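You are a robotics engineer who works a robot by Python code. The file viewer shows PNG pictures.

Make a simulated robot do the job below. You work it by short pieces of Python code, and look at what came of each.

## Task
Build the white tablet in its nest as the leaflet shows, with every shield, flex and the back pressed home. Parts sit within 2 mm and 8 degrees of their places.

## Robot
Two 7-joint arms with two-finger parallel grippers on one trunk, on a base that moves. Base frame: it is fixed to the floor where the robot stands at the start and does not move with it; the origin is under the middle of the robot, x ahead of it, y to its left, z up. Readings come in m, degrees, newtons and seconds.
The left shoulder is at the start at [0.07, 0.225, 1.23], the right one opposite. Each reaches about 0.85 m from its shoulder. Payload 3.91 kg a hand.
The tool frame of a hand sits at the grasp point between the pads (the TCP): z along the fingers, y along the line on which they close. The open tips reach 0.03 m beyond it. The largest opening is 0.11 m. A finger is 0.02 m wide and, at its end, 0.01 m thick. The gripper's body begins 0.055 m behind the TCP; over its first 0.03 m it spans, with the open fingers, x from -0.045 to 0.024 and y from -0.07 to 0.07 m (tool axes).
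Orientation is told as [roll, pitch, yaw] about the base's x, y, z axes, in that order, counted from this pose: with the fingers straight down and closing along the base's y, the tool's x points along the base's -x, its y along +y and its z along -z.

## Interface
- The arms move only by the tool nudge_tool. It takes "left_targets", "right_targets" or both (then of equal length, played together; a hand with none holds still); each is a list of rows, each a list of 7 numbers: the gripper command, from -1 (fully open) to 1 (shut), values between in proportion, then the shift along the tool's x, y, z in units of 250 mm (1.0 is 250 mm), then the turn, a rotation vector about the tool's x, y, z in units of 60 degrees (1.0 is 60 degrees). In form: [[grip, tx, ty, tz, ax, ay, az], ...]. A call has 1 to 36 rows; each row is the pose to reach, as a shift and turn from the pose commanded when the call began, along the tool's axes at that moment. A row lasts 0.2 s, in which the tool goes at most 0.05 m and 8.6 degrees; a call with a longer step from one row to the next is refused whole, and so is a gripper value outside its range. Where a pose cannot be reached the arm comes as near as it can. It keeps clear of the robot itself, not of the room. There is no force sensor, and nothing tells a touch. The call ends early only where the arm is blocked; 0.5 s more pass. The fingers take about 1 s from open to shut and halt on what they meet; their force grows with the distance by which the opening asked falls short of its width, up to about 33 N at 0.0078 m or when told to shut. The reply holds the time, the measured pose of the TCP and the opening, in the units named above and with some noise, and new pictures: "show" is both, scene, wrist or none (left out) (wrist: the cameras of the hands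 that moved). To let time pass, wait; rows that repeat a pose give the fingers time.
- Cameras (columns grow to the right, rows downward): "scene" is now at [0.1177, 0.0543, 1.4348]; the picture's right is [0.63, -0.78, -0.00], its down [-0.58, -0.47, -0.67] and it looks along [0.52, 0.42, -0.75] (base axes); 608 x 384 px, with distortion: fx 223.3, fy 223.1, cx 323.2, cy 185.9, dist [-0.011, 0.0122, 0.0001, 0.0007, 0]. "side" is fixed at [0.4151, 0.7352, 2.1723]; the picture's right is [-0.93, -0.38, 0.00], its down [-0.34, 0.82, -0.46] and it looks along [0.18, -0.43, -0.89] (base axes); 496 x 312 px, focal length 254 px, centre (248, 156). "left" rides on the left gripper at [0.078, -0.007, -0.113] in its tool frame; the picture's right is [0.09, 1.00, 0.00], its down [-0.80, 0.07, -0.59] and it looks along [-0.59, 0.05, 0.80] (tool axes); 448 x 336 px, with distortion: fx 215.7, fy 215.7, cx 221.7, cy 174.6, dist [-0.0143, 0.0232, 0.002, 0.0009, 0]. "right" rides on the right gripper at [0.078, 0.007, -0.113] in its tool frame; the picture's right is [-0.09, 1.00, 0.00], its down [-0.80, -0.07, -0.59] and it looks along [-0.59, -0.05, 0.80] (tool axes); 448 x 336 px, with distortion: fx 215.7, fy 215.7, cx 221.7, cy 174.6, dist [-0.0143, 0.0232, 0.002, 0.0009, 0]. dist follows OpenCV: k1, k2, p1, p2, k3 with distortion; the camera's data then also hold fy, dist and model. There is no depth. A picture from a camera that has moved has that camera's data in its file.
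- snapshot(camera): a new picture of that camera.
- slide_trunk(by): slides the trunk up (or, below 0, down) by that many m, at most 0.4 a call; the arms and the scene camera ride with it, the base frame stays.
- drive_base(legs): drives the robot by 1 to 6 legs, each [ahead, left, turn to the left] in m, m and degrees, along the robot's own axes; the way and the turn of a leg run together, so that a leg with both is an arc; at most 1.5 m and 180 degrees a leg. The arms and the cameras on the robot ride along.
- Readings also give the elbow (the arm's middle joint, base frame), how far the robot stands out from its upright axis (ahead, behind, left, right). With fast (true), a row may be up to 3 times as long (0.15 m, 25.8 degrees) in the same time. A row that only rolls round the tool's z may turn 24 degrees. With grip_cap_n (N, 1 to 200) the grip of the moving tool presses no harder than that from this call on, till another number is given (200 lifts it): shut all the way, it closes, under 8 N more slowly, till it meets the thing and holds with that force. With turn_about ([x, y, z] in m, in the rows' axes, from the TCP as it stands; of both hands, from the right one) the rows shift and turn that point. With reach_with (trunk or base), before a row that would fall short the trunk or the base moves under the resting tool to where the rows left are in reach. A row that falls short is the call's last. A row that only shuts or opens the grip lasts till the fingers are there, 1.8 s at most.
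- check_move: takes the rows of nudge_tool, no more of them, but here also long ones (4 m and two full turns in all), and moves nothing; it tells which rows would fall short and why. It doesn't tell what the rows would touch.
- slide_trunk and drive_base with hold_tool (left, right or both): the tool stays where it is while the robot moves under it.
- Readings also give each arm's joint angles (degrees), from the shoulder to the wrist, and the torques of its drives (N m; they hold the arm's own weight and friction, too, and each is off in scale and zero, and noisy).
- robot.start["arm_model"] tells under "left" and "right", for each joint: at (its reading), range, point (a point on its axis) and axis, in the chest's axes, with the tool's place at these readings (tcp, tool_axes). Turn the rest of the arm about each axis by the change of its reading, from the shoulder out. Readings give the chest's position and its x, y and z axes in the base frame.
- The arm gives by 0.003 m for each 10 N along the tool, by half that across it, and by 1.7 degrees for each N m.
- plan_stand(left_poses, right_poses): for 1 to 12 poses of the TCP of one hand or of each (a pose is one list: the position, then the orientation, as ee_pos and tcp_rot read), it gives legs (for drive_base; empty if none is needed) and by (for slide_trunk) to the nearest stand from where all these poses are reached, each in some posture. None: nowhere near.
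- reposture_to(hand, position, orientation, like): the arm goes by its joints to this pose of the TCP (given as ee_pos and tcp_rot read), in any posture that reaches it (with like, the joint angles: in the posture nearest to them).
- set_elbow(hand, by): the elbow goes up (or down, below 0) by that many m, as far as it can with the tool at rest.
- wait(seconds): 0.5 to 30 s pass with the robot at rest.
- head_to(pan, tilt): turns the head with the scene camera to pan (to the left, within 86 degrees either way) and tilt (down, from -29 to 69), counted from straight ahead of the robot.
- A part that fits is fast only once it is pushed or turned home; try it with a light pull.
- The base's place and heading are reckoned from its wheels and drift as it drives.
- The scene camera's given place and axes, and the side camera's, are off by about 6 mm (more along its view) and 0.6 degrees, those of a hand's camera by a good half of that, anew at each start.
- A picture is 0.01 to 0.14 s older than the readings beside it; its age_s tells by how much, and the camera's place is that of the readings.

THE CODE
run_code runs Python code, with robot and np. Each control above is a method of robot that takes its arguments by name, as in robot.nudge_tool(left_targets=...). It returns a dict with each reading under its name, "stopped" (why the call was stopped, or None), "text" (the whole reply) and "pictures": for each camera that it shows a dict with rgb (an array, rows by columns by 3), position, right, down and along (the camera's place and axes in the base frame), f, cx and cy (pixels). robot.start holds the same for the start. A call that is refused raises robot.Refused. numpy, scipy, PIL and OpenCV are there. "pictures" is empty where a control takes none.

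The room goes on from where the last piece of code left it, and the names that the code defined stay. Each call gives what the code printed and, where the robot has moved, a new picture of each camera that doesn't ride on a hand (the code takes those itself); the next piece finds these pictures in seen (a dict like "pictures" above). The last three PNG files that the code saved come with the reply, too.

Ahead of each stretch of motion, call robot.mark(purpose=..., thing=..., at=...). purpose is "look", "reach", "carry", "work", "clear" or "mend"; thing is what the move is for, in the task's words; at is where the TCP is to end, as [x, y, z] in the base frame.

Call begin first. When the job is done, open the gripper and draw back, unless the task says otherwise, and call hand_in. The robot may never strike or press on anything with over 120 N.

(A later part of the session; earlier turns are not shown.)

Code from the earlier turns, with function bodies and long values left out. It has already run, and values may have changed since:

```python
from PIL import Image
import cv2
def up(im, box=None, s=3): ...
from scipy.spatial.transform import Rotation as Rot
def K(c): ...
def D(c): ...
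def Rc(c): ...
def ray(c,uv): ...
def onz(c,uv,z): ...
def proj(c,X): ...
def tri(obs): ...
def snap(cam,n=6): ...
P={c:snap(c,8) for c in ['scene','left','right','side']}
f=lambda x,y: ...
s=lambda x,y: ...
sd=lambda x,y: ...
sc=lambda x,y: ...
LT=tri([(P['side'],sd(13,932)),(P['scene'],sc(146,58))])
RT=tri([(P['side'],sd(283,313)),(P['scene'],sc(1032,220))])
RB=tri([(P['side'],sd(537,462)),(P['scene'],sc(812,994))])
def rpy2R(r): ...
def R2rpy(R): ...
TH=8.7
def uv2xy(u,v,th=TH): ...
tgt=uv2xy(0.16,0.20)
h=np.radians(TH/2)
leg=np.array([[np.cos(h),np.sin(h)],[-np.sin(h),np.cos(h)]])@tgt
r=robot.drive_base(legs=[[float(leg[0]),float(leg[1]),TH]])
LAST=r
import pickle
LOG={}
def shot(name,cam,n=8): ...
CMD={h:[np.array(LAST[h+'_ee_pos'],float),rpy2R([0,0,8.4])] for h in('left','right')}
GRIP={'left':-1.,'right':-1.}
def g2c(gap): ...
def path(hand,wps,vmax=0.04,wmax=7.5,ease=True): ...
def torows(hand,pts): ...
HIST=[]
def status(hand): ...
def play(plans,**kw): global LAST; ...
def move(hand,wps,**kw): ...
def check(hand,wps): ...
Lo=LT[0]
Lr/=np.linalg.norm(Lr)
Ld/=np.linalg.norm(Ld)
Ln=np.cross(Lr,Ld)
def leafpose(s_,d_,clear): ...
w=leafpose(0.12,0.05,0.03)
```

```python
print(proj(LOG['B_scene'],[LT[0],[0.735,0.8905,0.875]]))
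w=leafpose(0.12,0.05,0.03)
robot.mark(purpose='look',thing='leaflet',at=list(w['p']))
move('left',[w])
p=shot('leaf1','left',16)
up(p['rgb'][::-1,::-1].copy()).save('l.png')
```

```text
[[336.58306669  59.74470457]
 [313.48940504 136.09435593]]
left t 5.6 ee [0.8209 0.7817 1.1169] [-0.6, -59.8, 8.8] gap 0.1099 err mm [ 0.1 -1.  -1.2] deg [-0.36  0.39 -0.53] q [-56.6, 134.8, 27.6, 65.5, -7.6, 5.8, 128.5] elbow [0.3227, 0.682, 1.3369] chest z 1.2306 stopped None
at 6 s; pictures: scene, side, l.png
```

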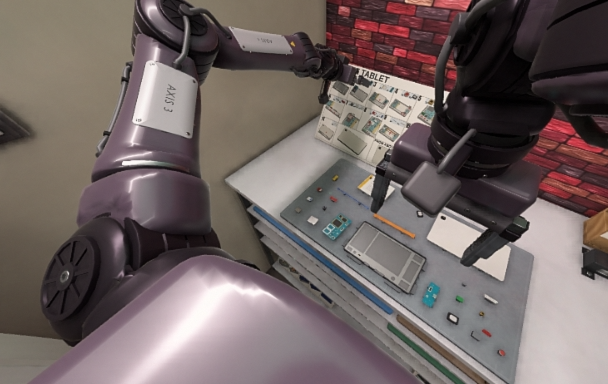

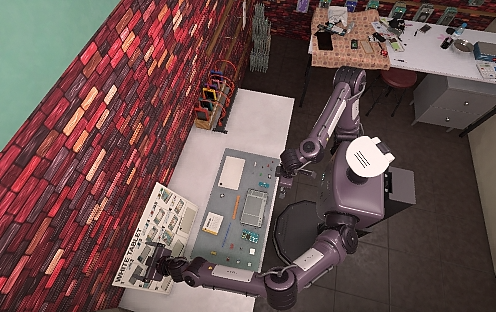

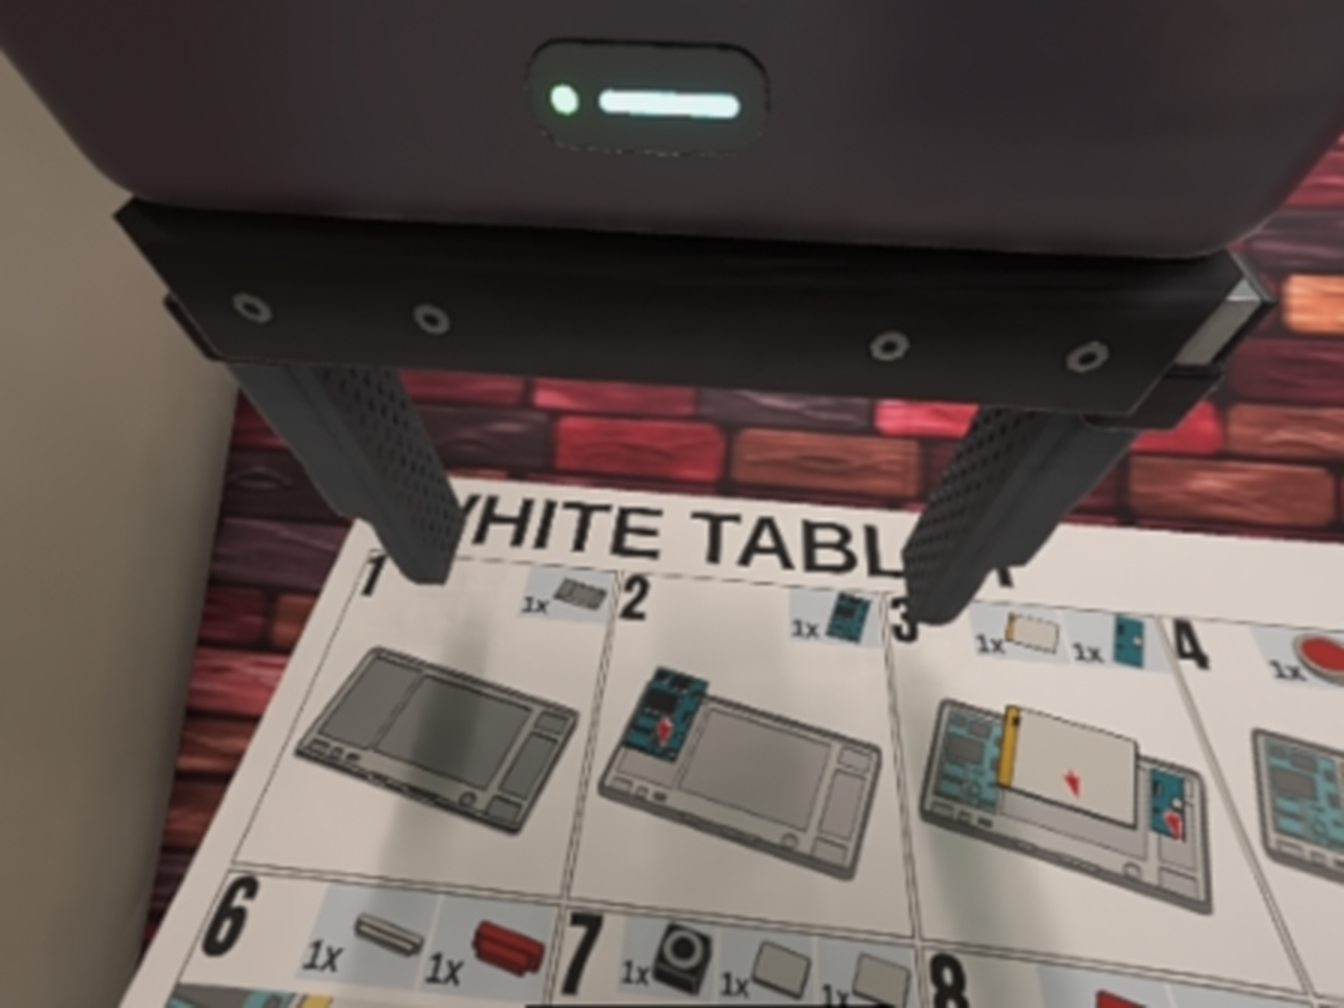

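```python
from scipy import ndimage as ndi
def sharpen(im,sig=0.9,k=0.01):
    im=np.asarray(im,np.float32);pad=16
    a=np.pad(im,((pad,pad),(pad,pad),(0,0)),'reflect')
    fy=np.fft.fftfreq(a.shape[0])[:,None];fx=np.fft.fftfreq(a.shape[1])[None]
    H=np.exp(-2*np.pi**2*sig**2*(fx**2+fy**2));W=H/(H**2+k)*(1+k)
    return np.real(np.fft.ifft2(np.fft.fft2(a,axes=(0,1))*W[...,None],axes=(0,1)))[pad:-pad,pad:-pad].astype(np.float32)
def rectify(c,O,ex,ey,xr,yr,res,img=None,interp=cv2.INTER_CUBIC):
    xs=np.arange(xr[0],xr[1],res*np.sign(xr[1]-xr[0]));ys=np.arange(yr[0],yr[1],res*np.sign(yr[1]-yr[0]))
    X=O+xs[None,:,None]*ex+ys[:,None,None]*ey
    Y=(X-c['position'])@Rc(c);x=Y[...,0]/Y[...,2];y=Y[...,1]/Y[...,2]
    k1,k2,p1,p2,k3=D(c);r2=x*x+y*y;rad=1+k1*r2+k2*r2*r2+k3*r2**3
    u=c['f']*(x*rad+2*p1*x*y+p2*(r2+2*x*x))+c['cx'];v=c.get('fy',c['f'])*(y*rad+p1*(r2+2*y*y)+2*p2*x*y)+c['cy']
    u[Y[...,2]<0.01]=-10
    img=c['rgbf'] if img is None else img
    return cv2.remap(img.astype(np.float32),u.astype(np.float32),v.astype(np.float32),interp)
def save(a,name,gain=1.0): Image.fromarray(np.clip(a*gain,0,255).astype(np.uint8)).save(name)
p=LOG['leaf1']
save(rectify(p,Lo,Lr,Ld,(-0.01,0.27),(-0.01,0.15),0.0002,sharpen(p['rgbf'],0.8,0.01),cv2.INTER_LANCZOS4),'l.png',1.2)
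```

```text
at 6 s; pictures: l.png
```

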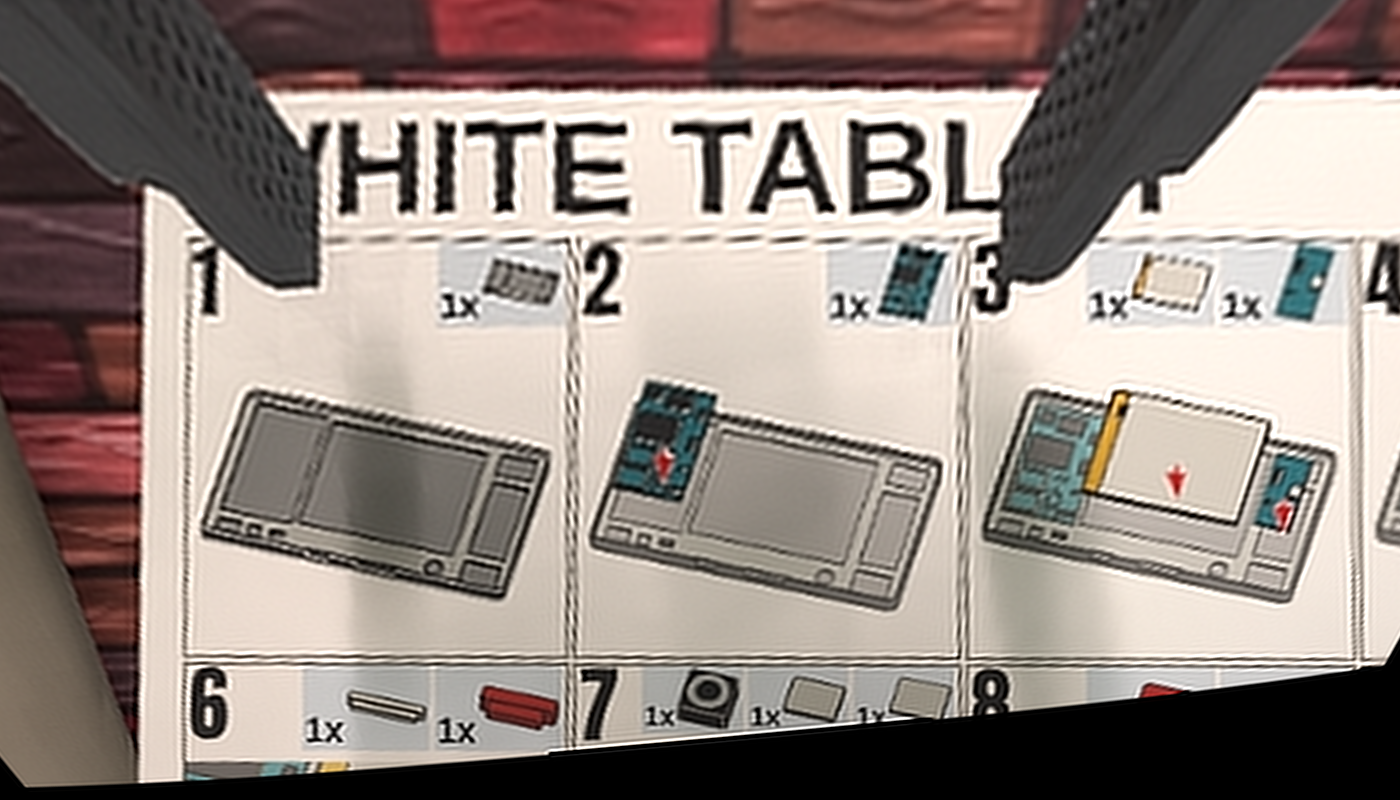

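```python
w=leafpose(0.335,0.04,0.015)
robot.mark(purpose='look',thing='leaflet',at=list(w['p']))
move('left',[w])
p=shot('leaf2','left',24)
save(rectify(p,Lo,Lr,Ld,(0.25,0.43),(0.03,0.13),0.00012,sharpen(p['rgbf'],0.75,0.015),cv2.INTER_LANCZOS4),'l.png',1.1)
w=leafpose(0.335,0.124,0.015)
robot.mark(purpose='look',thing='leaflet',at=list(w['p']))
move('left',[w])
p=shot('leaf3','left',24)
save(rectify(p,Lo,Lr,Ld,(0.25,0.43),(0.114,0.214),0.00012,sharpen(p['rgbf'],0.75,0.015),cv2.INTER_LANCZOS4),'l2.png',1.1)
```

```text
left t 7.4 ee [0.8693 0.5714 1.1197] [-0.2, -60.2, 8.8] gap 0.1099 err mm [-2.2 -1.6  0.3] deg [-0.1   0.03 -0.18] q [-65.6, 146.6, 53.5, 73.6, -28.5, -15.4, 132.2] elbow [0.3794, 0.6379, 1.3276] chest z 1.2305 stopped None
left t 9.1 ee [0.8284 0.5617 1.0474] [-0.2, -60.2, 8.8] gap 0.1099 err mm [-1.9 -4.9  1. ] deg [-0.1   0.03 -0.18] q [-65.5, 144.2, 44.0, 84.9, -20.4, -23.9, 136.6] elbow [0.3669, 0.6458, 1.3211] chest z 1.229 stopped None
at 9 s; pictures: scene, side, l.png, l2.png
```

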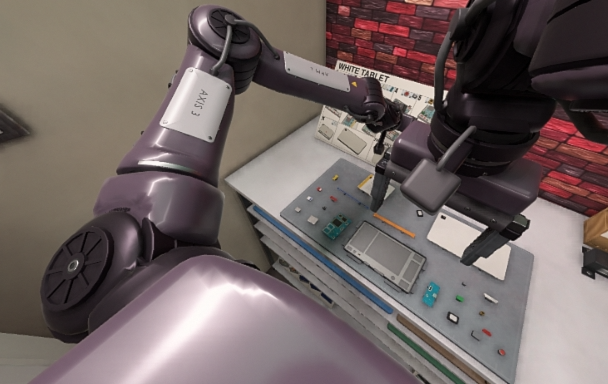

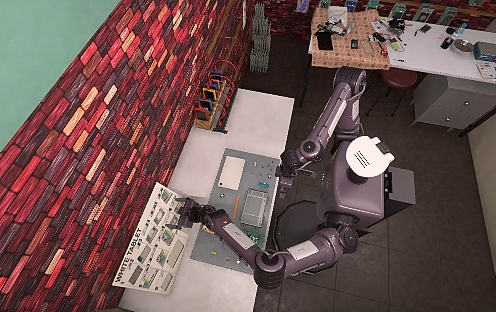

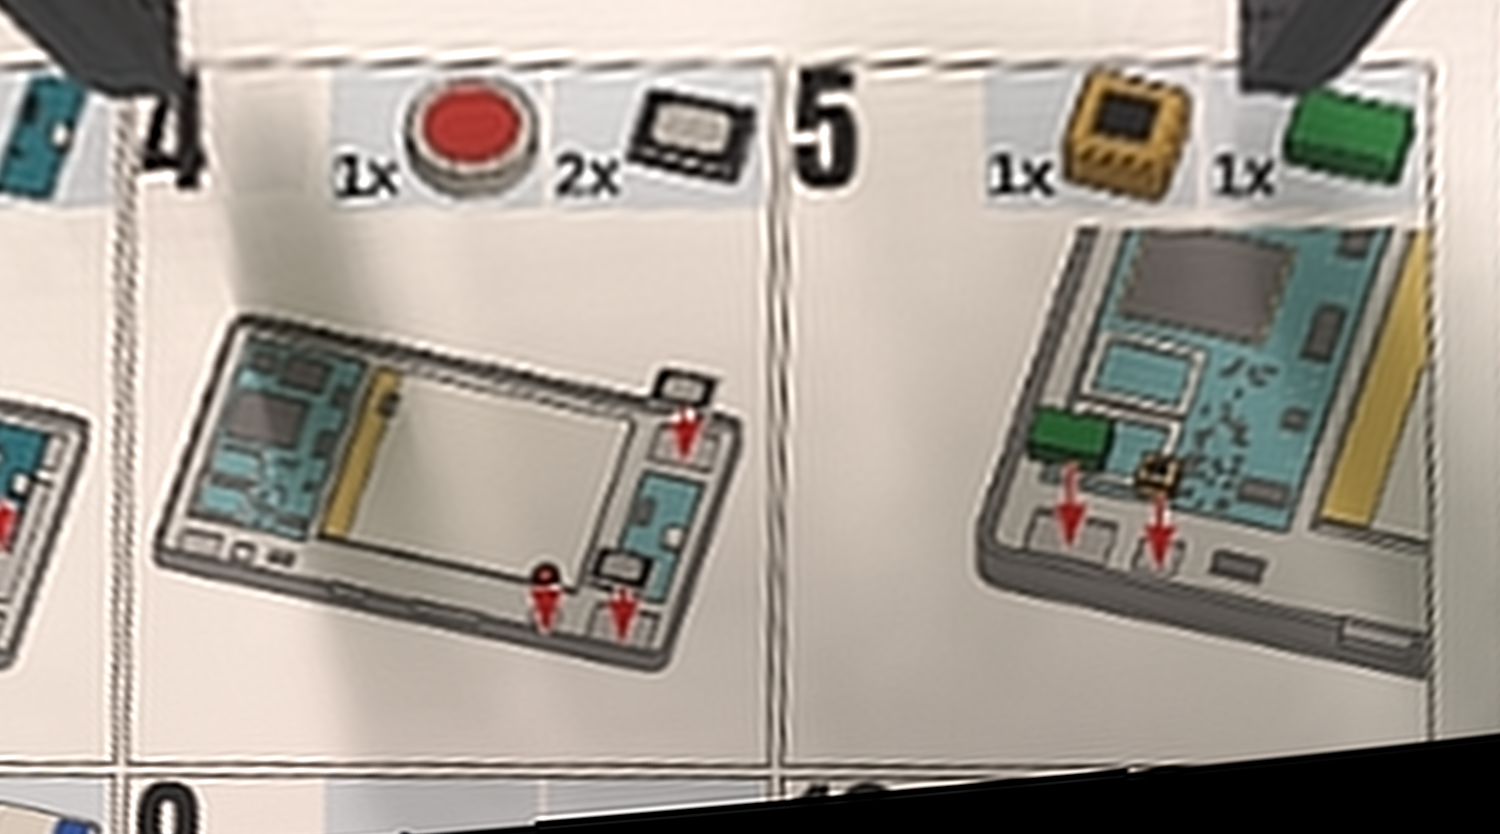

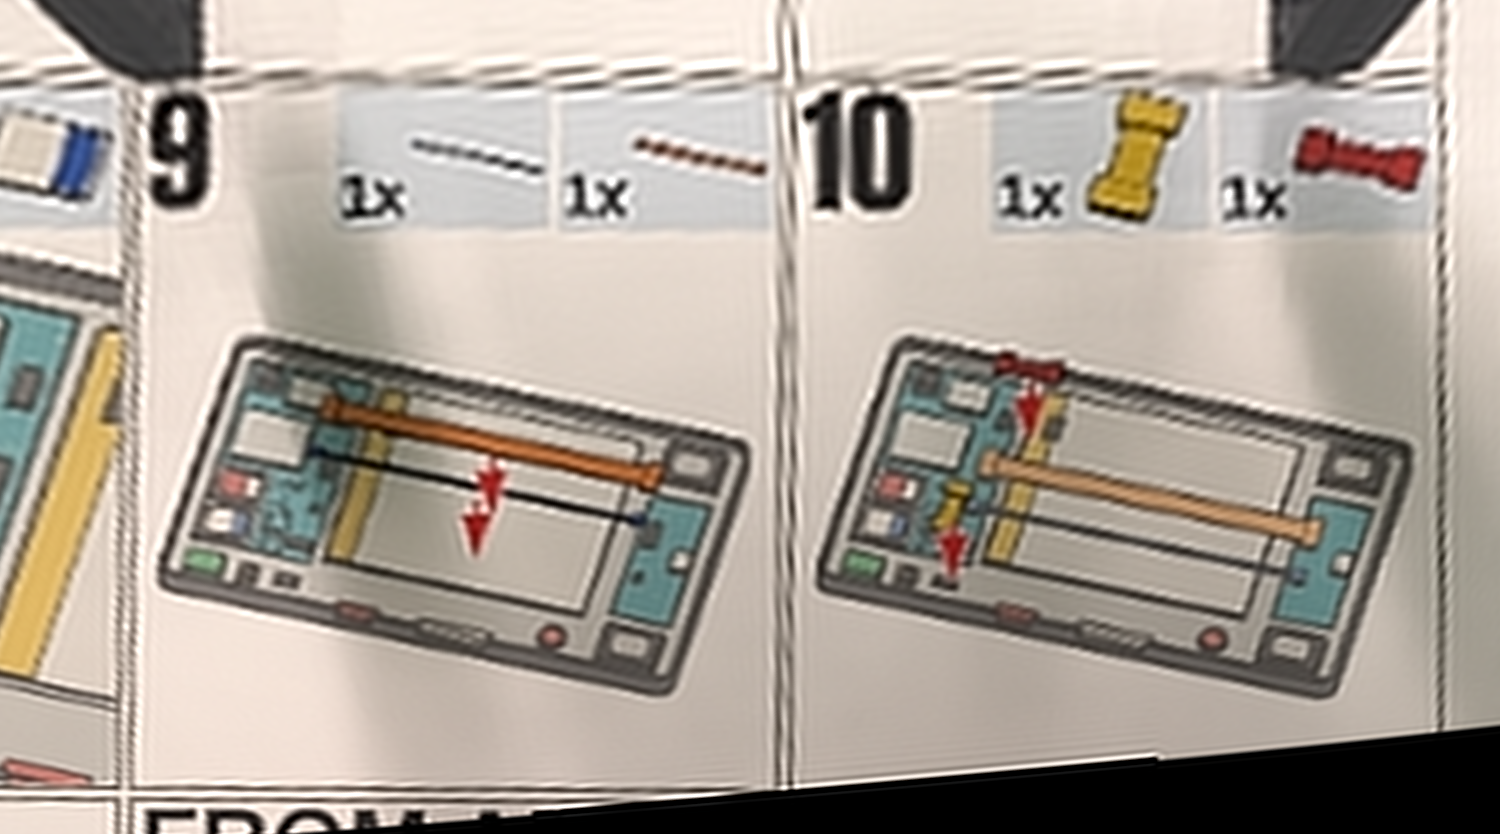

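```python
w=leafpose(0.135,0.124,0.015)
robot.mark(purpose='look',thing='leaflet',at=list(w['p']))
move('left',[w])
p=shot('leaf4','left',24)
save(rectify(p,Lo,Lr,Ld,(0.015,0.19),(0.114,0.214),0.00012,sharpen(p['rgbf'],0.75,0.015),cv2.INTER_LANCZOS4),'l.png',1.1)
save(rectify(p,Lo,Lr,Ld,(0.10,0.275),(0.114,0.214),0.00012,sharpen(p['rgbf'],0.75,0.015),cv2.INTER_LANCZOS4),'l2.png',1.1)
```

```text
left t 11.3 ee [0.7967 0.7609 1.0468] [-0.1, -60.2, 8.8] gap 0.1099 err mm [-3.  -3.3  0.4] deg [-0.06  0.03 -0.09] q [-62.0, 129.4, 30.7, 73.8, -4.5, -3.9, 123.6] elbow [0.3116, 0.7054, 1.3105] chest z 1.2307 stopped None
at 11 s; pictures: scene, side, l.png, l2.png
```

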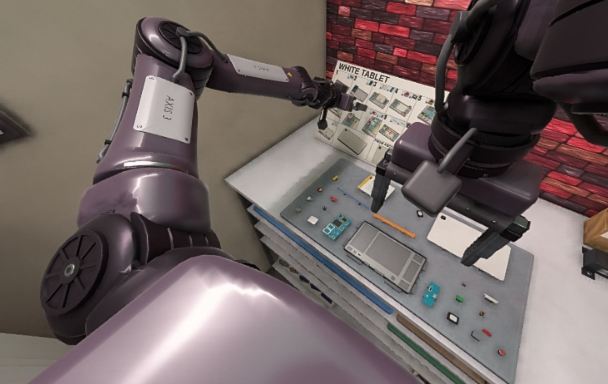

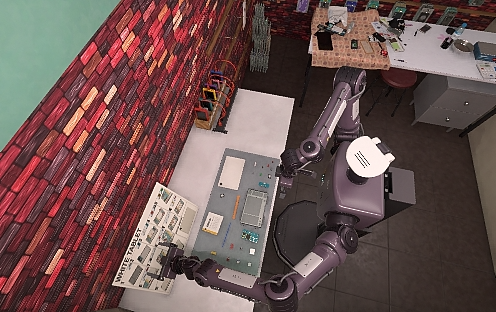

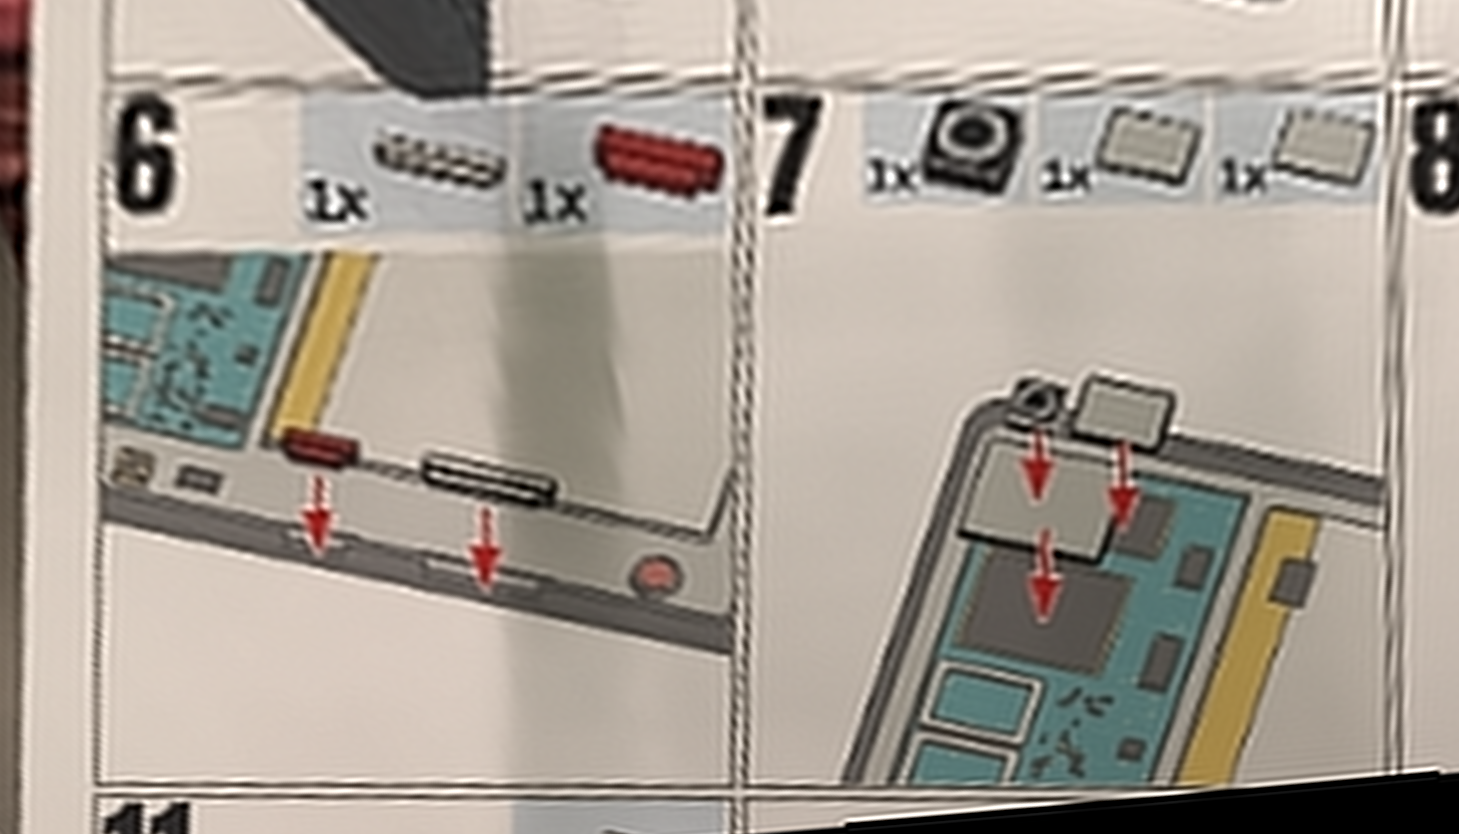

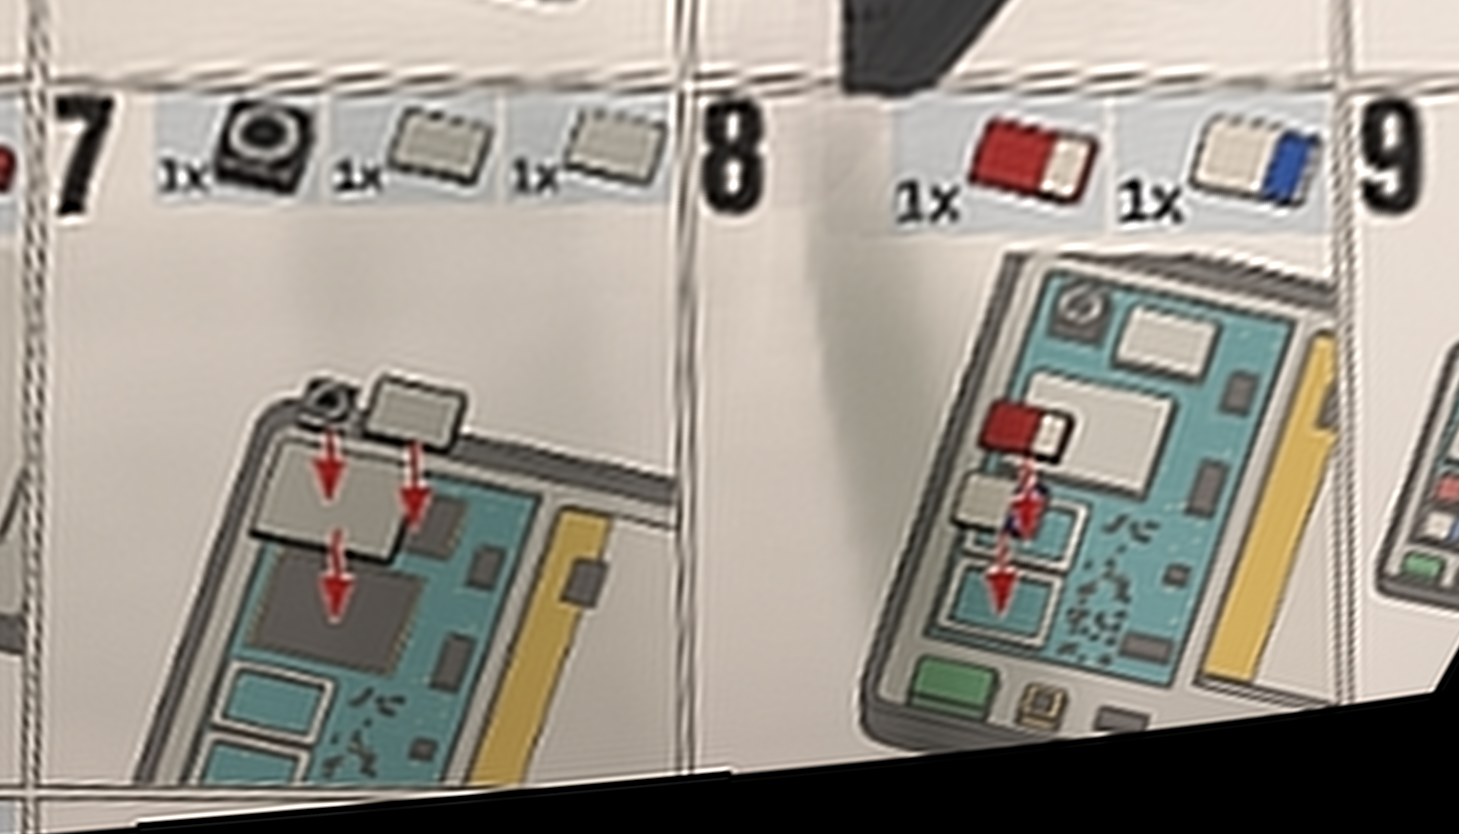

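```python
AM=robot.start['arm_model']
def fk(hand,q,full=False):
    m=AM[hand];R=np.eye(3);t=np.zeros(3);pts=[];axs=[]
    for i in range(7):
        a=R@np.array(m['axis'][i]);a/=np.linalg.norm(a);p=R@np.array(m['point'][i])+t
        pts.append(p);axs.append(a)
        Q=Rot.from_rotvec(a*np.radians(q[i]-m['at'][i])).as_matrix()
        R=Q@R;t=Q@(t-p)+p
    T=R@np.array(m['tcp'])+t;A=R@np.array(m['tool_axes']).T
    return (T,A,np.array(pts),np.array(axs)) if full else (T,A)
def chest(): return np.array(LAST['chest position']),np.array(LAST['chest axes']).T
def ik(hand,p,R,q0,dz=0,iters=80,center=0.05):
    cp,cR=chest();cp=cp+[0,0,dz];pl=cR.T@(np.array(p)-cp);Rl=cR.T@R
    rg=np.array(AM[hand]['range']);q=np.array(q0,float);mid=rg.mean(1);half=(rg[:,1]-rg[:,0])/2
    for it in range(iters):
        T,A,pts,axs=fk(hand,q,True)
        e=np.r_[pl-T,0.3*Rot.from_matrix(Rl@A.T).as_rotvec()]
        J=np.r_[np.cross(axs,T-pts).T,0.3*axs.T]
        Jp=J.T@np.linalg.inv(J@J.T+1e-4*np.eye(6))
        dq=Jp@e
        if it<iters-10:
            x=(q-mid)/half; dq+=(np.eye(7)-Jp@J)@(-center*4*x**3/np.radians(half))
        dq*=min(1,0.3/np.abs(dq).max())
        q=np.clip(q+np.degrees(dq),rg[:,0],rg[:,1])
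    T,A,pts,_=fk(hand,q,True)
    return q,np.linalg.norm(pl-T)+0.3*Rot.from_matrix(Rl@A.T).magnitude(),np.minimum(q-rg[:,0],rg[:,1]-q).min(),cR@pts[3]+cp
cp,cR=chest();T,A=fk('left',LAST['left_joint angles']);print(cR@T+cp,LAST['left_ee_pos'])
rng=np.random.default_rng(0)
for hand,(u,v) in [('left',(0.57,0.35)),('right',(0.57,0.22))]:
    rg=np.array(AM[hand]['range']);sols=[]
    for i in range(40):
        q,e,m,el=ik(hand,[*uv2xy(u,v),0.91],rpy2R([0,0,TH]),rng.uniform(rg[:,0],rg[:,1]))
        if e<1e-3 and not any(np.abs(q-s_[0]).max()<15 for s_ in sols): sols.append((q,m,el))
    for q,m,el in sols: print(hand,q.round(),round(m),el.round(2))
    print('from now',ik(hand,[*uv2xy(u,v),0.91],rpy2R([0,0,TH]),LAST[hand+'_joint angles']))
```

```text
[0.79543374 0.75863669 1.04975562] [0.7967, 0.7609, 1.0468]
left [ 101.   40. -115.  114.  -71.    1.  163.] 9 [0.37 0.66 1.27]
from now (array([-64.55235428, 147.        ,  47.39222199, 116.36843891,
       -55.99081962,   7.28764241, 168.10613873]), np.float64(0.0015562917033162343), np.float64(0.0), array([0.38048999, 0.6367282 , 1.32970105]))
right [ 114.   -1. -127.  100.  -50.   17. -171.] 1 [0.5  0.07 1.34]
from now (array([ 1.12857014e+02,  2.26669029e-02, -1.25771097e+02,  9.98482324e+01,
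       -5.14001590e+01,  1.68198234e+01, -1.72000000e+02]), np.float64(0.0003715141399437278), np.float64(0.0), array([0.50551617, 0.06390351, 1.33627291]))
at 11 s; pictures: none, as the robot has not moved
```

```python
print(tri([(LOG['B_left'],f(621,266)),(LOG['B_right'],f(1140,270))]))
print(tri([(LOG['B_left'],f(527,344)),(LOG['B_right'],f(1028,358))]))
print(tri([(LOG['B_left'],f(690,188)),(LOG['B_right'],f(1222,189))]))
print(tri([(LOG['B_left'],f(168,537)),(LOG['B_right'],f(645,582))]))
print(tri([(LOG['B_left'],f(250,220)),(LOG['B_right'],f(801,292))]))
from PIL import ImageDraw
def EU(): return np.r_[uv2xy(1,0),0],np.r_[uv2xy(0,1),0]
def W(u,v,z): return np.r_[uv2xy(u,v),z]
def toUV(X):
    X=np.array(X,float);eu,ev=EU();return np.stack([X@eu,X@ev,X[...,2]],-1)
def top(c,z,ur,vr,res,grid=0.01,sh=None,gain=1.0,name=None,over=None):
    # picture: up = +u (far), left = +v
    eu,ev=EU()
    if sh is None: sh={'left':(0.7,0.02),'right':None}.get(c.get('cam'))
    img=sharpen(c['rgbf'],*sh) if sh else c['rgbf']
    a=rectify(c,np.array([0,0,z]),ev,eu,(vr[1],vr[0]),(ur[1],ur[0]),res,img)
    im=Image.fromarray(np.clip(a*gain,0,255).astype(np.uint8));d=ImageDraw.Draw(im)
    if grid:
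        for v in np.arange(np.ceil(vr[0]/grid),vr[1]/grid)*grid:
            x=(vr[1]-v)/res;d.line([x,0,x,10],fill=(255,255,0));d.text((x+2,10),'%.0f'%(v*1000),fill=(255,255,0))
        for u in np.arange(np.ceil(ur[0]/grid),ur[1]/grid)*grid:
            y=(ur[1]-u)/res;d.line([0,y,10,y],fill=(255,255,0));d.text((12,y-5),'%.0f'%(u*1000),fill=(255,255,0))
        for v in np.arange(np.ceil(vr[0]/grid),vr[1]/grid)*grid:
            for u in np.arange(np.ceil(ur[0]/grid),ur[1]/grid)*grid:
                x=(vr[1]-v)/res;y=(ur[1]-u)/res;d.point([(x,y),(x+1,y),(x,y+1),(x-1,y),(x,y-1)],fill=(255,255,0))
    if over:
        for poly in over:
            poly=np.array(poly,float)
            if poly.shape[1]==3:
                X=np.array([W(*q) for q in poly]);cpos=c['position'];X=cpos+(X-cpos)*((z-cpos[2])/(X[:,2]-cpos[2]))[:,None];poly=toUV(X)
            d.line([((vr[1]-q[1])/res,(ur[1]-q[0])/res) for q in poly],fill=(255,0,255))
    if name: im.save(name)
    return im
top(LOG['B_right'],0.875,(0.48,0.83),(-0.04,0.62),0.0005,0.05,name='r.png')
top(LOG['B_left'],0.875,(0.48,0.83),(-0.04,0.62),0.0005,0.05,name='l.png')
top(LOG['B_scene'],0.875,(0.48,0.83),(-0.04,0.62),0.0005,0.05,name='s.png');
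```

```text
(array([0.44395975, 0.62461823, 0.8726112 ]), [array([ 0. , -0.2]), array([-0.1,  0.2])])
(array([0.50727527, 0.57322833, 0.87518915]), [array([ 0. , -0.2]), array([-0. ,  0.2])])
(array([0.39420777, 0.65605194, 0.86403495]), [array([-0.1,  0.8]), array([ 0.3, -0.8])])
(array([0.73896678, 0.30527443, 0.87555129]), [array([-0. ,  0.1]), array([-0. , -0.1])])
(array([0.4708428 , 0.40175923, 0.87230243]), [array([0. , 0.2]), array([ 0. , -0.1])])
at 11 s; pictures: r.png, l.png, s.png
```

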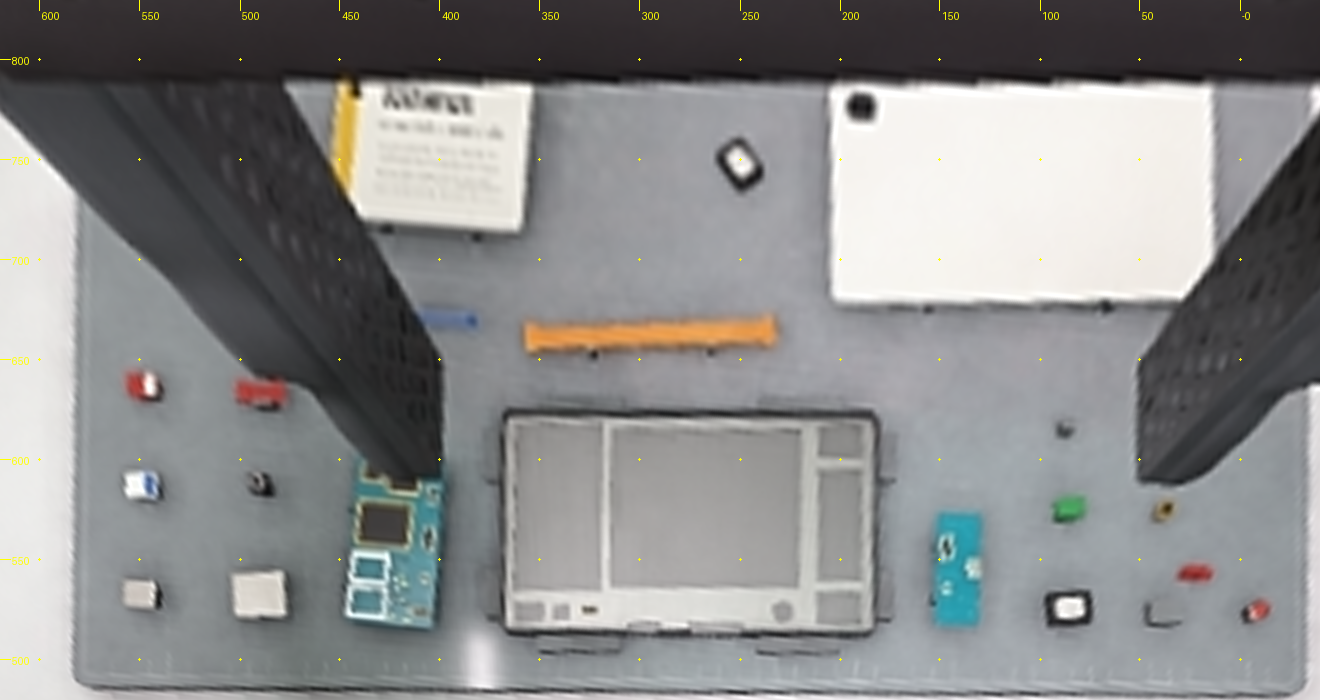

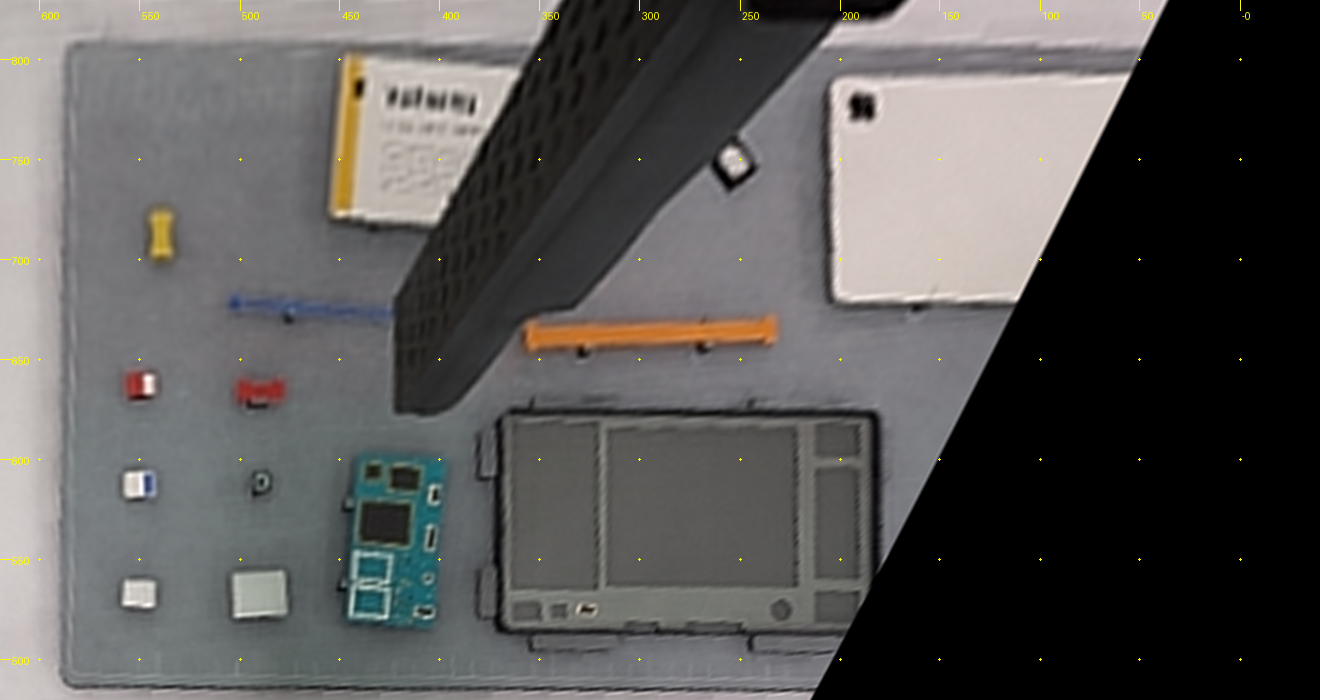

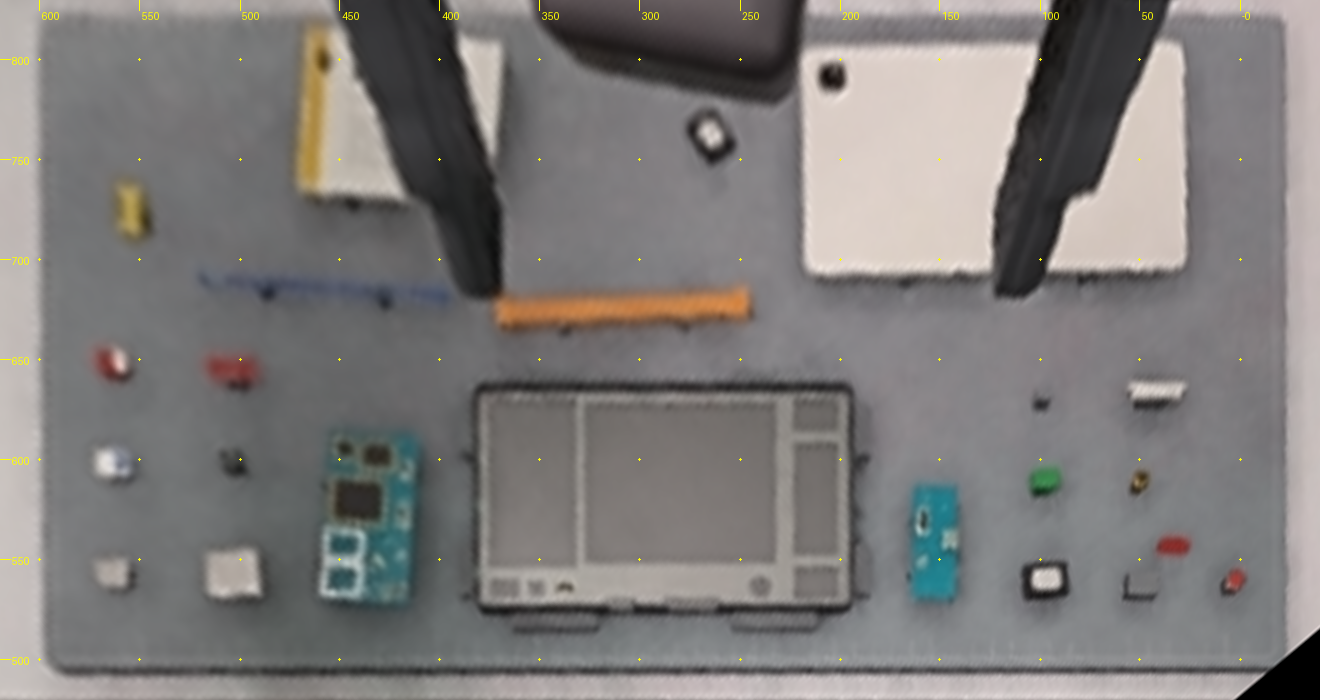

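```python
def Ry(y,pitch=0,roll=0): return rpy2R([roll,pitch,TH+y])
def scan(hand,pts,q0,yaws,dz=0):
    for nm,(u,v) in pts.items():
        out=[];q=np.array(q0,float)
        for y in yaws:
            q,e,m,el=ik(hand,W(u,v,0.905),Ry(y),q,dz=dz,iters=50)
            out.append('%4d'%m if e<1e-3 else '   x')
        print('%-9s'%nm,''.join(out),q.round(),toUV(el).round(2))
yaws=[30,15,0,-15,-45,-90,-135,-180,-225,-270]
LP={'board':(0.56,0.42),'nestL':(0.56,0.345),'nestM':(0.57,0.27),'nestR':(0.61,0.2),'batt':(0.758,0.405),'shield':(0.533,0.55),'yellow':(0.712,0.54),'coax':(0.674,0.443),'orange':(0.663,0.295),'spk':(0.748,0.252)}
RP={'sboard':(0.545,0.14),'nestR':(0.56,0.2),'nestM':(0.52,0.27),'nestL':(0.525,0.355),'motor':(0.525,-0.008),'key':(0.62,0.03),'spk':(0.748,0.252),'back':(0.735,0.11),'orange':(0.663,0.295)}
for dz in (0,-0.08):
    print('dz',dz,'  ',''.join('%4d'%y for y in yaws))
    scan('left',LP,[101,40,-115,114,-71,1,163],yaws,dz)
    scan('right',RP,[114,0,-127,100,-50,17,-171],yaws,dz)
```

```text
dz 0      30  15   0 -15 -45 -90-135-180-225-270
board        x   5   9  10  11  12  12  12  12  13 [ 103.   53. -118.  118.  -71.   -1. -117.] [0.42 0.65 1.26]
nestL        x   x   7  13  15  16  17  17  17  18 [ 106.   38. -121.  117.  -65.    2. -104.] [0.47 0.59 1.29]
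nestM        x   x   0  14  17  19  20  20  20  21 [ 106.   22. -121.  110.  -62.    6.  -95.] [0.51 0.52 1.3 ]
nestR        x   x   1  14  17  20  21  21  21  22 [ 105.    8. -120.   93.  -61.   13.  -94.] [0.52 0.44 1.3 ]
batt         9  10  11  12  14  16  17  17  19  16 [ 103.   22. -130.   67.  -61.   24. -132.] [0.51 0.52 1.28]
shield       4   3   3   3   3   3   3   3   3   3 [  80.   80.  -92.  117.  -81.   -7. -143.] [0.3  0.71 1.22]
yellow       9   9  10  11  12  13  13  13  15  18 [ 104.   44. -128.   76.  -65.   16. -147.] [0.45 0.62 1.28]
coax         6  10  11  12  14  15  15  15  16  18 [ 105.   41. -124.   91.  -65.   11. -130.] [0.46 0.61 1.28]
orange       x   2  13  14  17  19  19  20  20  22 [ 105.   20. -123.   90.  -62.   14. -110.] [0.51 0.51 1.29]
spk          3   8  10  11  14  17  18  18  20  18 [ 101.    2. -129.   61.  -60.   28. -118.] [0.53 0.42 1.28]
sboard       x   x   x   9  24  21  20  20  20  19 [ 104.   20. -117.  112.  -64.    4.   89.] [ 0.51 -0.12  1.29]
nestR        x   x   0  12  25  22  21  21  20  19 [ 103.    9. -116.  102.  -64.    8.   92.] [ 0.52 -0.06  1.29]
nestM        x   x   8  16  17  18  18  18  18  19 [ 102.   -4. -113.   99.  -65.    9.  101.] [0.52 0.01 1.29]
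nestL        x   x   0   1   2   3   3   3   3   4 [ 100.  -19. -112.   79.  -67.   14.   99.] [0.5  0.09 1.27]
motor        x   x   x   x  17  13  12  12  12  11 [ 101.   53. -116.  124.  -72.   -4.   69.] [ 0.42 -0.26  1.26]
key          x   x   x   x  15  19  17  16  16  16 [ 103.   36. -118.  103.  -68.    5.   65.] [ 0.48 -0.19  1.28]
spk          x   x   x   x   0   2   2   2   2   2 [  97.  -20. -138.   39.  -58.   42.   69.] [0.51 0.09 1.25]
back         x   x   x   x  11  20  18  16  16  16 [  98.   10. -119.   65.  -68.   18.   56.] [ 0.52 -0.07  1.26]
orange       x   x   0   4   6   7   8   8   8   8 [  97.  -14. -117.   58.  -69.   20.   74.] [0.51 0.06 1.26]
dz -0.08      30  15   0 -15 -45 -90-135-180-225-270
board        x   1   6   6   7   8   8   8   8   8 [ 120.   53. -121.  123.  -75.   11. -114.] [0.4  0.65 1.24]
nestL        x   x   3  12  13  14  15  15  15  15 [ 120.   38. -121.  121.  -68.   14. -100.] [0.45 0.59 1.27]
nestM        x   x   x  10  16  18  19  19  19  20 [ 120.   23. -120.  114.  -63.   18.  -91.] [0.48 0.52 1.28]
nestR        x   x   x  11  17  20  21  21  21  22 [ 118.    8. -120.   98.  -61.   24.  -91.] [0.5  0.45 1.28]
batt         7   9  10  11  13  15  16  16  15  11 [ 115.   21. -135.   72.  -63.   33. -130.] [0.5  0.52 1.26]
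shield       x   x   x   x   x   x   x   x   x   x [ 116.   80. -114.  121.  -84.    4. -140.] [0.3  0.71 1.17]
yellow       5   6   7   7   8   9   9  10  11  12 [ 118.   43. -134.   80.  -69.   24. -146.] [0.44 0.62 1.25]
coax         3   8   9  10  11  12  12  12  13  15 [ 119.   40. -129.   95.  -69.   20. -128.] [0.45 0.6  1.26]
orange       x   x  12  14  16  18  19  19  19  21 [ 118.   20. -125.   95.  -63.   24. -107.] [0.49 0.51 1.27]
spk          x   8  10  12  15  18  19  18  18  15 [ 113.    2. -132.   66.  -60.   37. -114.] [0.51 0.42 1.26]
sboard       x   x   x  12  22  20  20  19  19  19 [ 118.   21. -116.  117.  -65.   16.   93.] [ 0.48 -0.12  1.28]
nestR        x   x   2  15  24  22  21  21  21  20 [ 117.   10. -115.  107.  -64.   20.   96.] [ 0.5  -0.06  1.28]
nestM        x   x  11  18  19  20  20  20  20  20 [ 117.   -2. -111.  103.  -63.   21.  105.] [0.5  0.   1.28]
nestL        x   1   2   3   4   4   4   4   4   5 [ 116.  -18. -110.   85.  -64.   27.  104.] [0.48 0.08 1.27]
motor        x   x   x   x  11   9   8   8   8   8 [ 119.   53. -119.  129.  -76.   10.   73.] [ 0.4  -0.26  1.24]
key          x   x   x   x  17  16  15  15  14  14 [ 117.   36. -122.  108.  -69.   16.   68.] [ 0.46 -0.19  1.26]
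spk          x   x   x   x   2   4   4   4   4   4 [ 109.  -19. -137.   46.  -59.   49.   71.] [0.5  0.08 1.23]
back         x   x   x   x  10  17  18  17  16  16 [ 111.   10. -124.   71.  -67.   29.   60.] [ 0.51 -0.06  1.25]
orange       x   x   0   5   7   8   8   9   9   9 [ 111.  -14. -120.   65.  -66.   33.   80.] [0.5  0.06 1.24]
at 11 s; pictures: none, as the robot has not moved
```

```python
w=dict(p=W(0.74,0.55,1.07),R=Ry(0,-25))
check('left',[w])
robot.mark(purpose='reach',thing='main board',at=list(W(0.56,0.42,0.96)))
move('left',[w])
p=shot('leaf5','left',12)
up(p['rgb'][::-1,::-1].copy()).save('l.png')
save(rectify(p,Lo,Lr,Ld,(0.01,0.43),(0.11,0.32),0.0003,sharpen(p['rgbf'],0.7,0.02),cv2.INTER_LANCZOS4),'l2.png',1.1)
q0=np.array(LAST['left_joint angles'])
q1,e,m,el=ik('left',W(0.57,0.42,1.02),Ry(-90),[101,40,-115,114,-71,1,80]);print(q1,e,m)
cp,cR=chest()
for t in np.linspace(0,1,11):
    T,A,pts,_=fk('left',q0+(q1-q0)*t,True);print(round(t,1),toUV(cR@T+cp).round(2),toUV(cR@pts[5]+cp).round(2),toUV(cR@pts[3]+cp).round(2))
```

```text
5 every row is in reach
left t 13.4 ee [0.6457 0.6515 1.0712] [-0.1, -25.1, 8.7] gap 0.1099 err mm [-2.6 -4.1  1.2] deg [-0.07 -0.11 -0.04] q [-34.3, 130.3, 27.1, 100.6, -48.9, 12.2, 134.9] elbow [0.2562, 0.6906, 1.3864] chest z 1.2288 stopped None
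[ 125.76995631   52.18216955 -121.50183191  120.85030711  -77.29670557
   16.95646048   64.99052097] 2.920806332969516e-16 6.703294431730569
0.0 [0.73 0.54 1.07] [0.65 0.54 1.24] [0.36 0.64 1.38]
0.1 [0.69 0.63 1.09] [0.61 0.62 1.26] [0.3  0.67 1.38]
0.2 [0.65 0.67 1.07] [0.57 0.67 1.24] [0.26 0.69 1.35]
0.3 [0.62 0.66 1.04] [0.55 0.68 1.21] [0.23 0.71 1.31]
0.4 [0.61 0.62 1.01] [0.54 0.67 1.18] [0.23 0.72 1.27]
0.5 [0.61 0.56 0.99] [0.55 0.63 1.16] [0.25 0.72 1.23]
0.6 [0.61 0.49 0.99] [0.57 0.58 1.15] [0.28 0.72 1.21]
0.7 [0.6  0.43 0.99] [0.58 0.52 1.16] [0.32 0.71 1.21]
0.8 [0.59 0.39 1.  ] [0.58 0.47 1.17] [0.36 0.69 1.24]
0.9 [0.58 0.39 1.  ] [0.58 0.43 1.19] [0.39 0.67 1.28]
1.0 [0.57 0.42 1.02] [0.57 0.42 1.21] [0.4  0.65 1.34]
at 13 s; pictures: scene, side, l.png, l2.png
```

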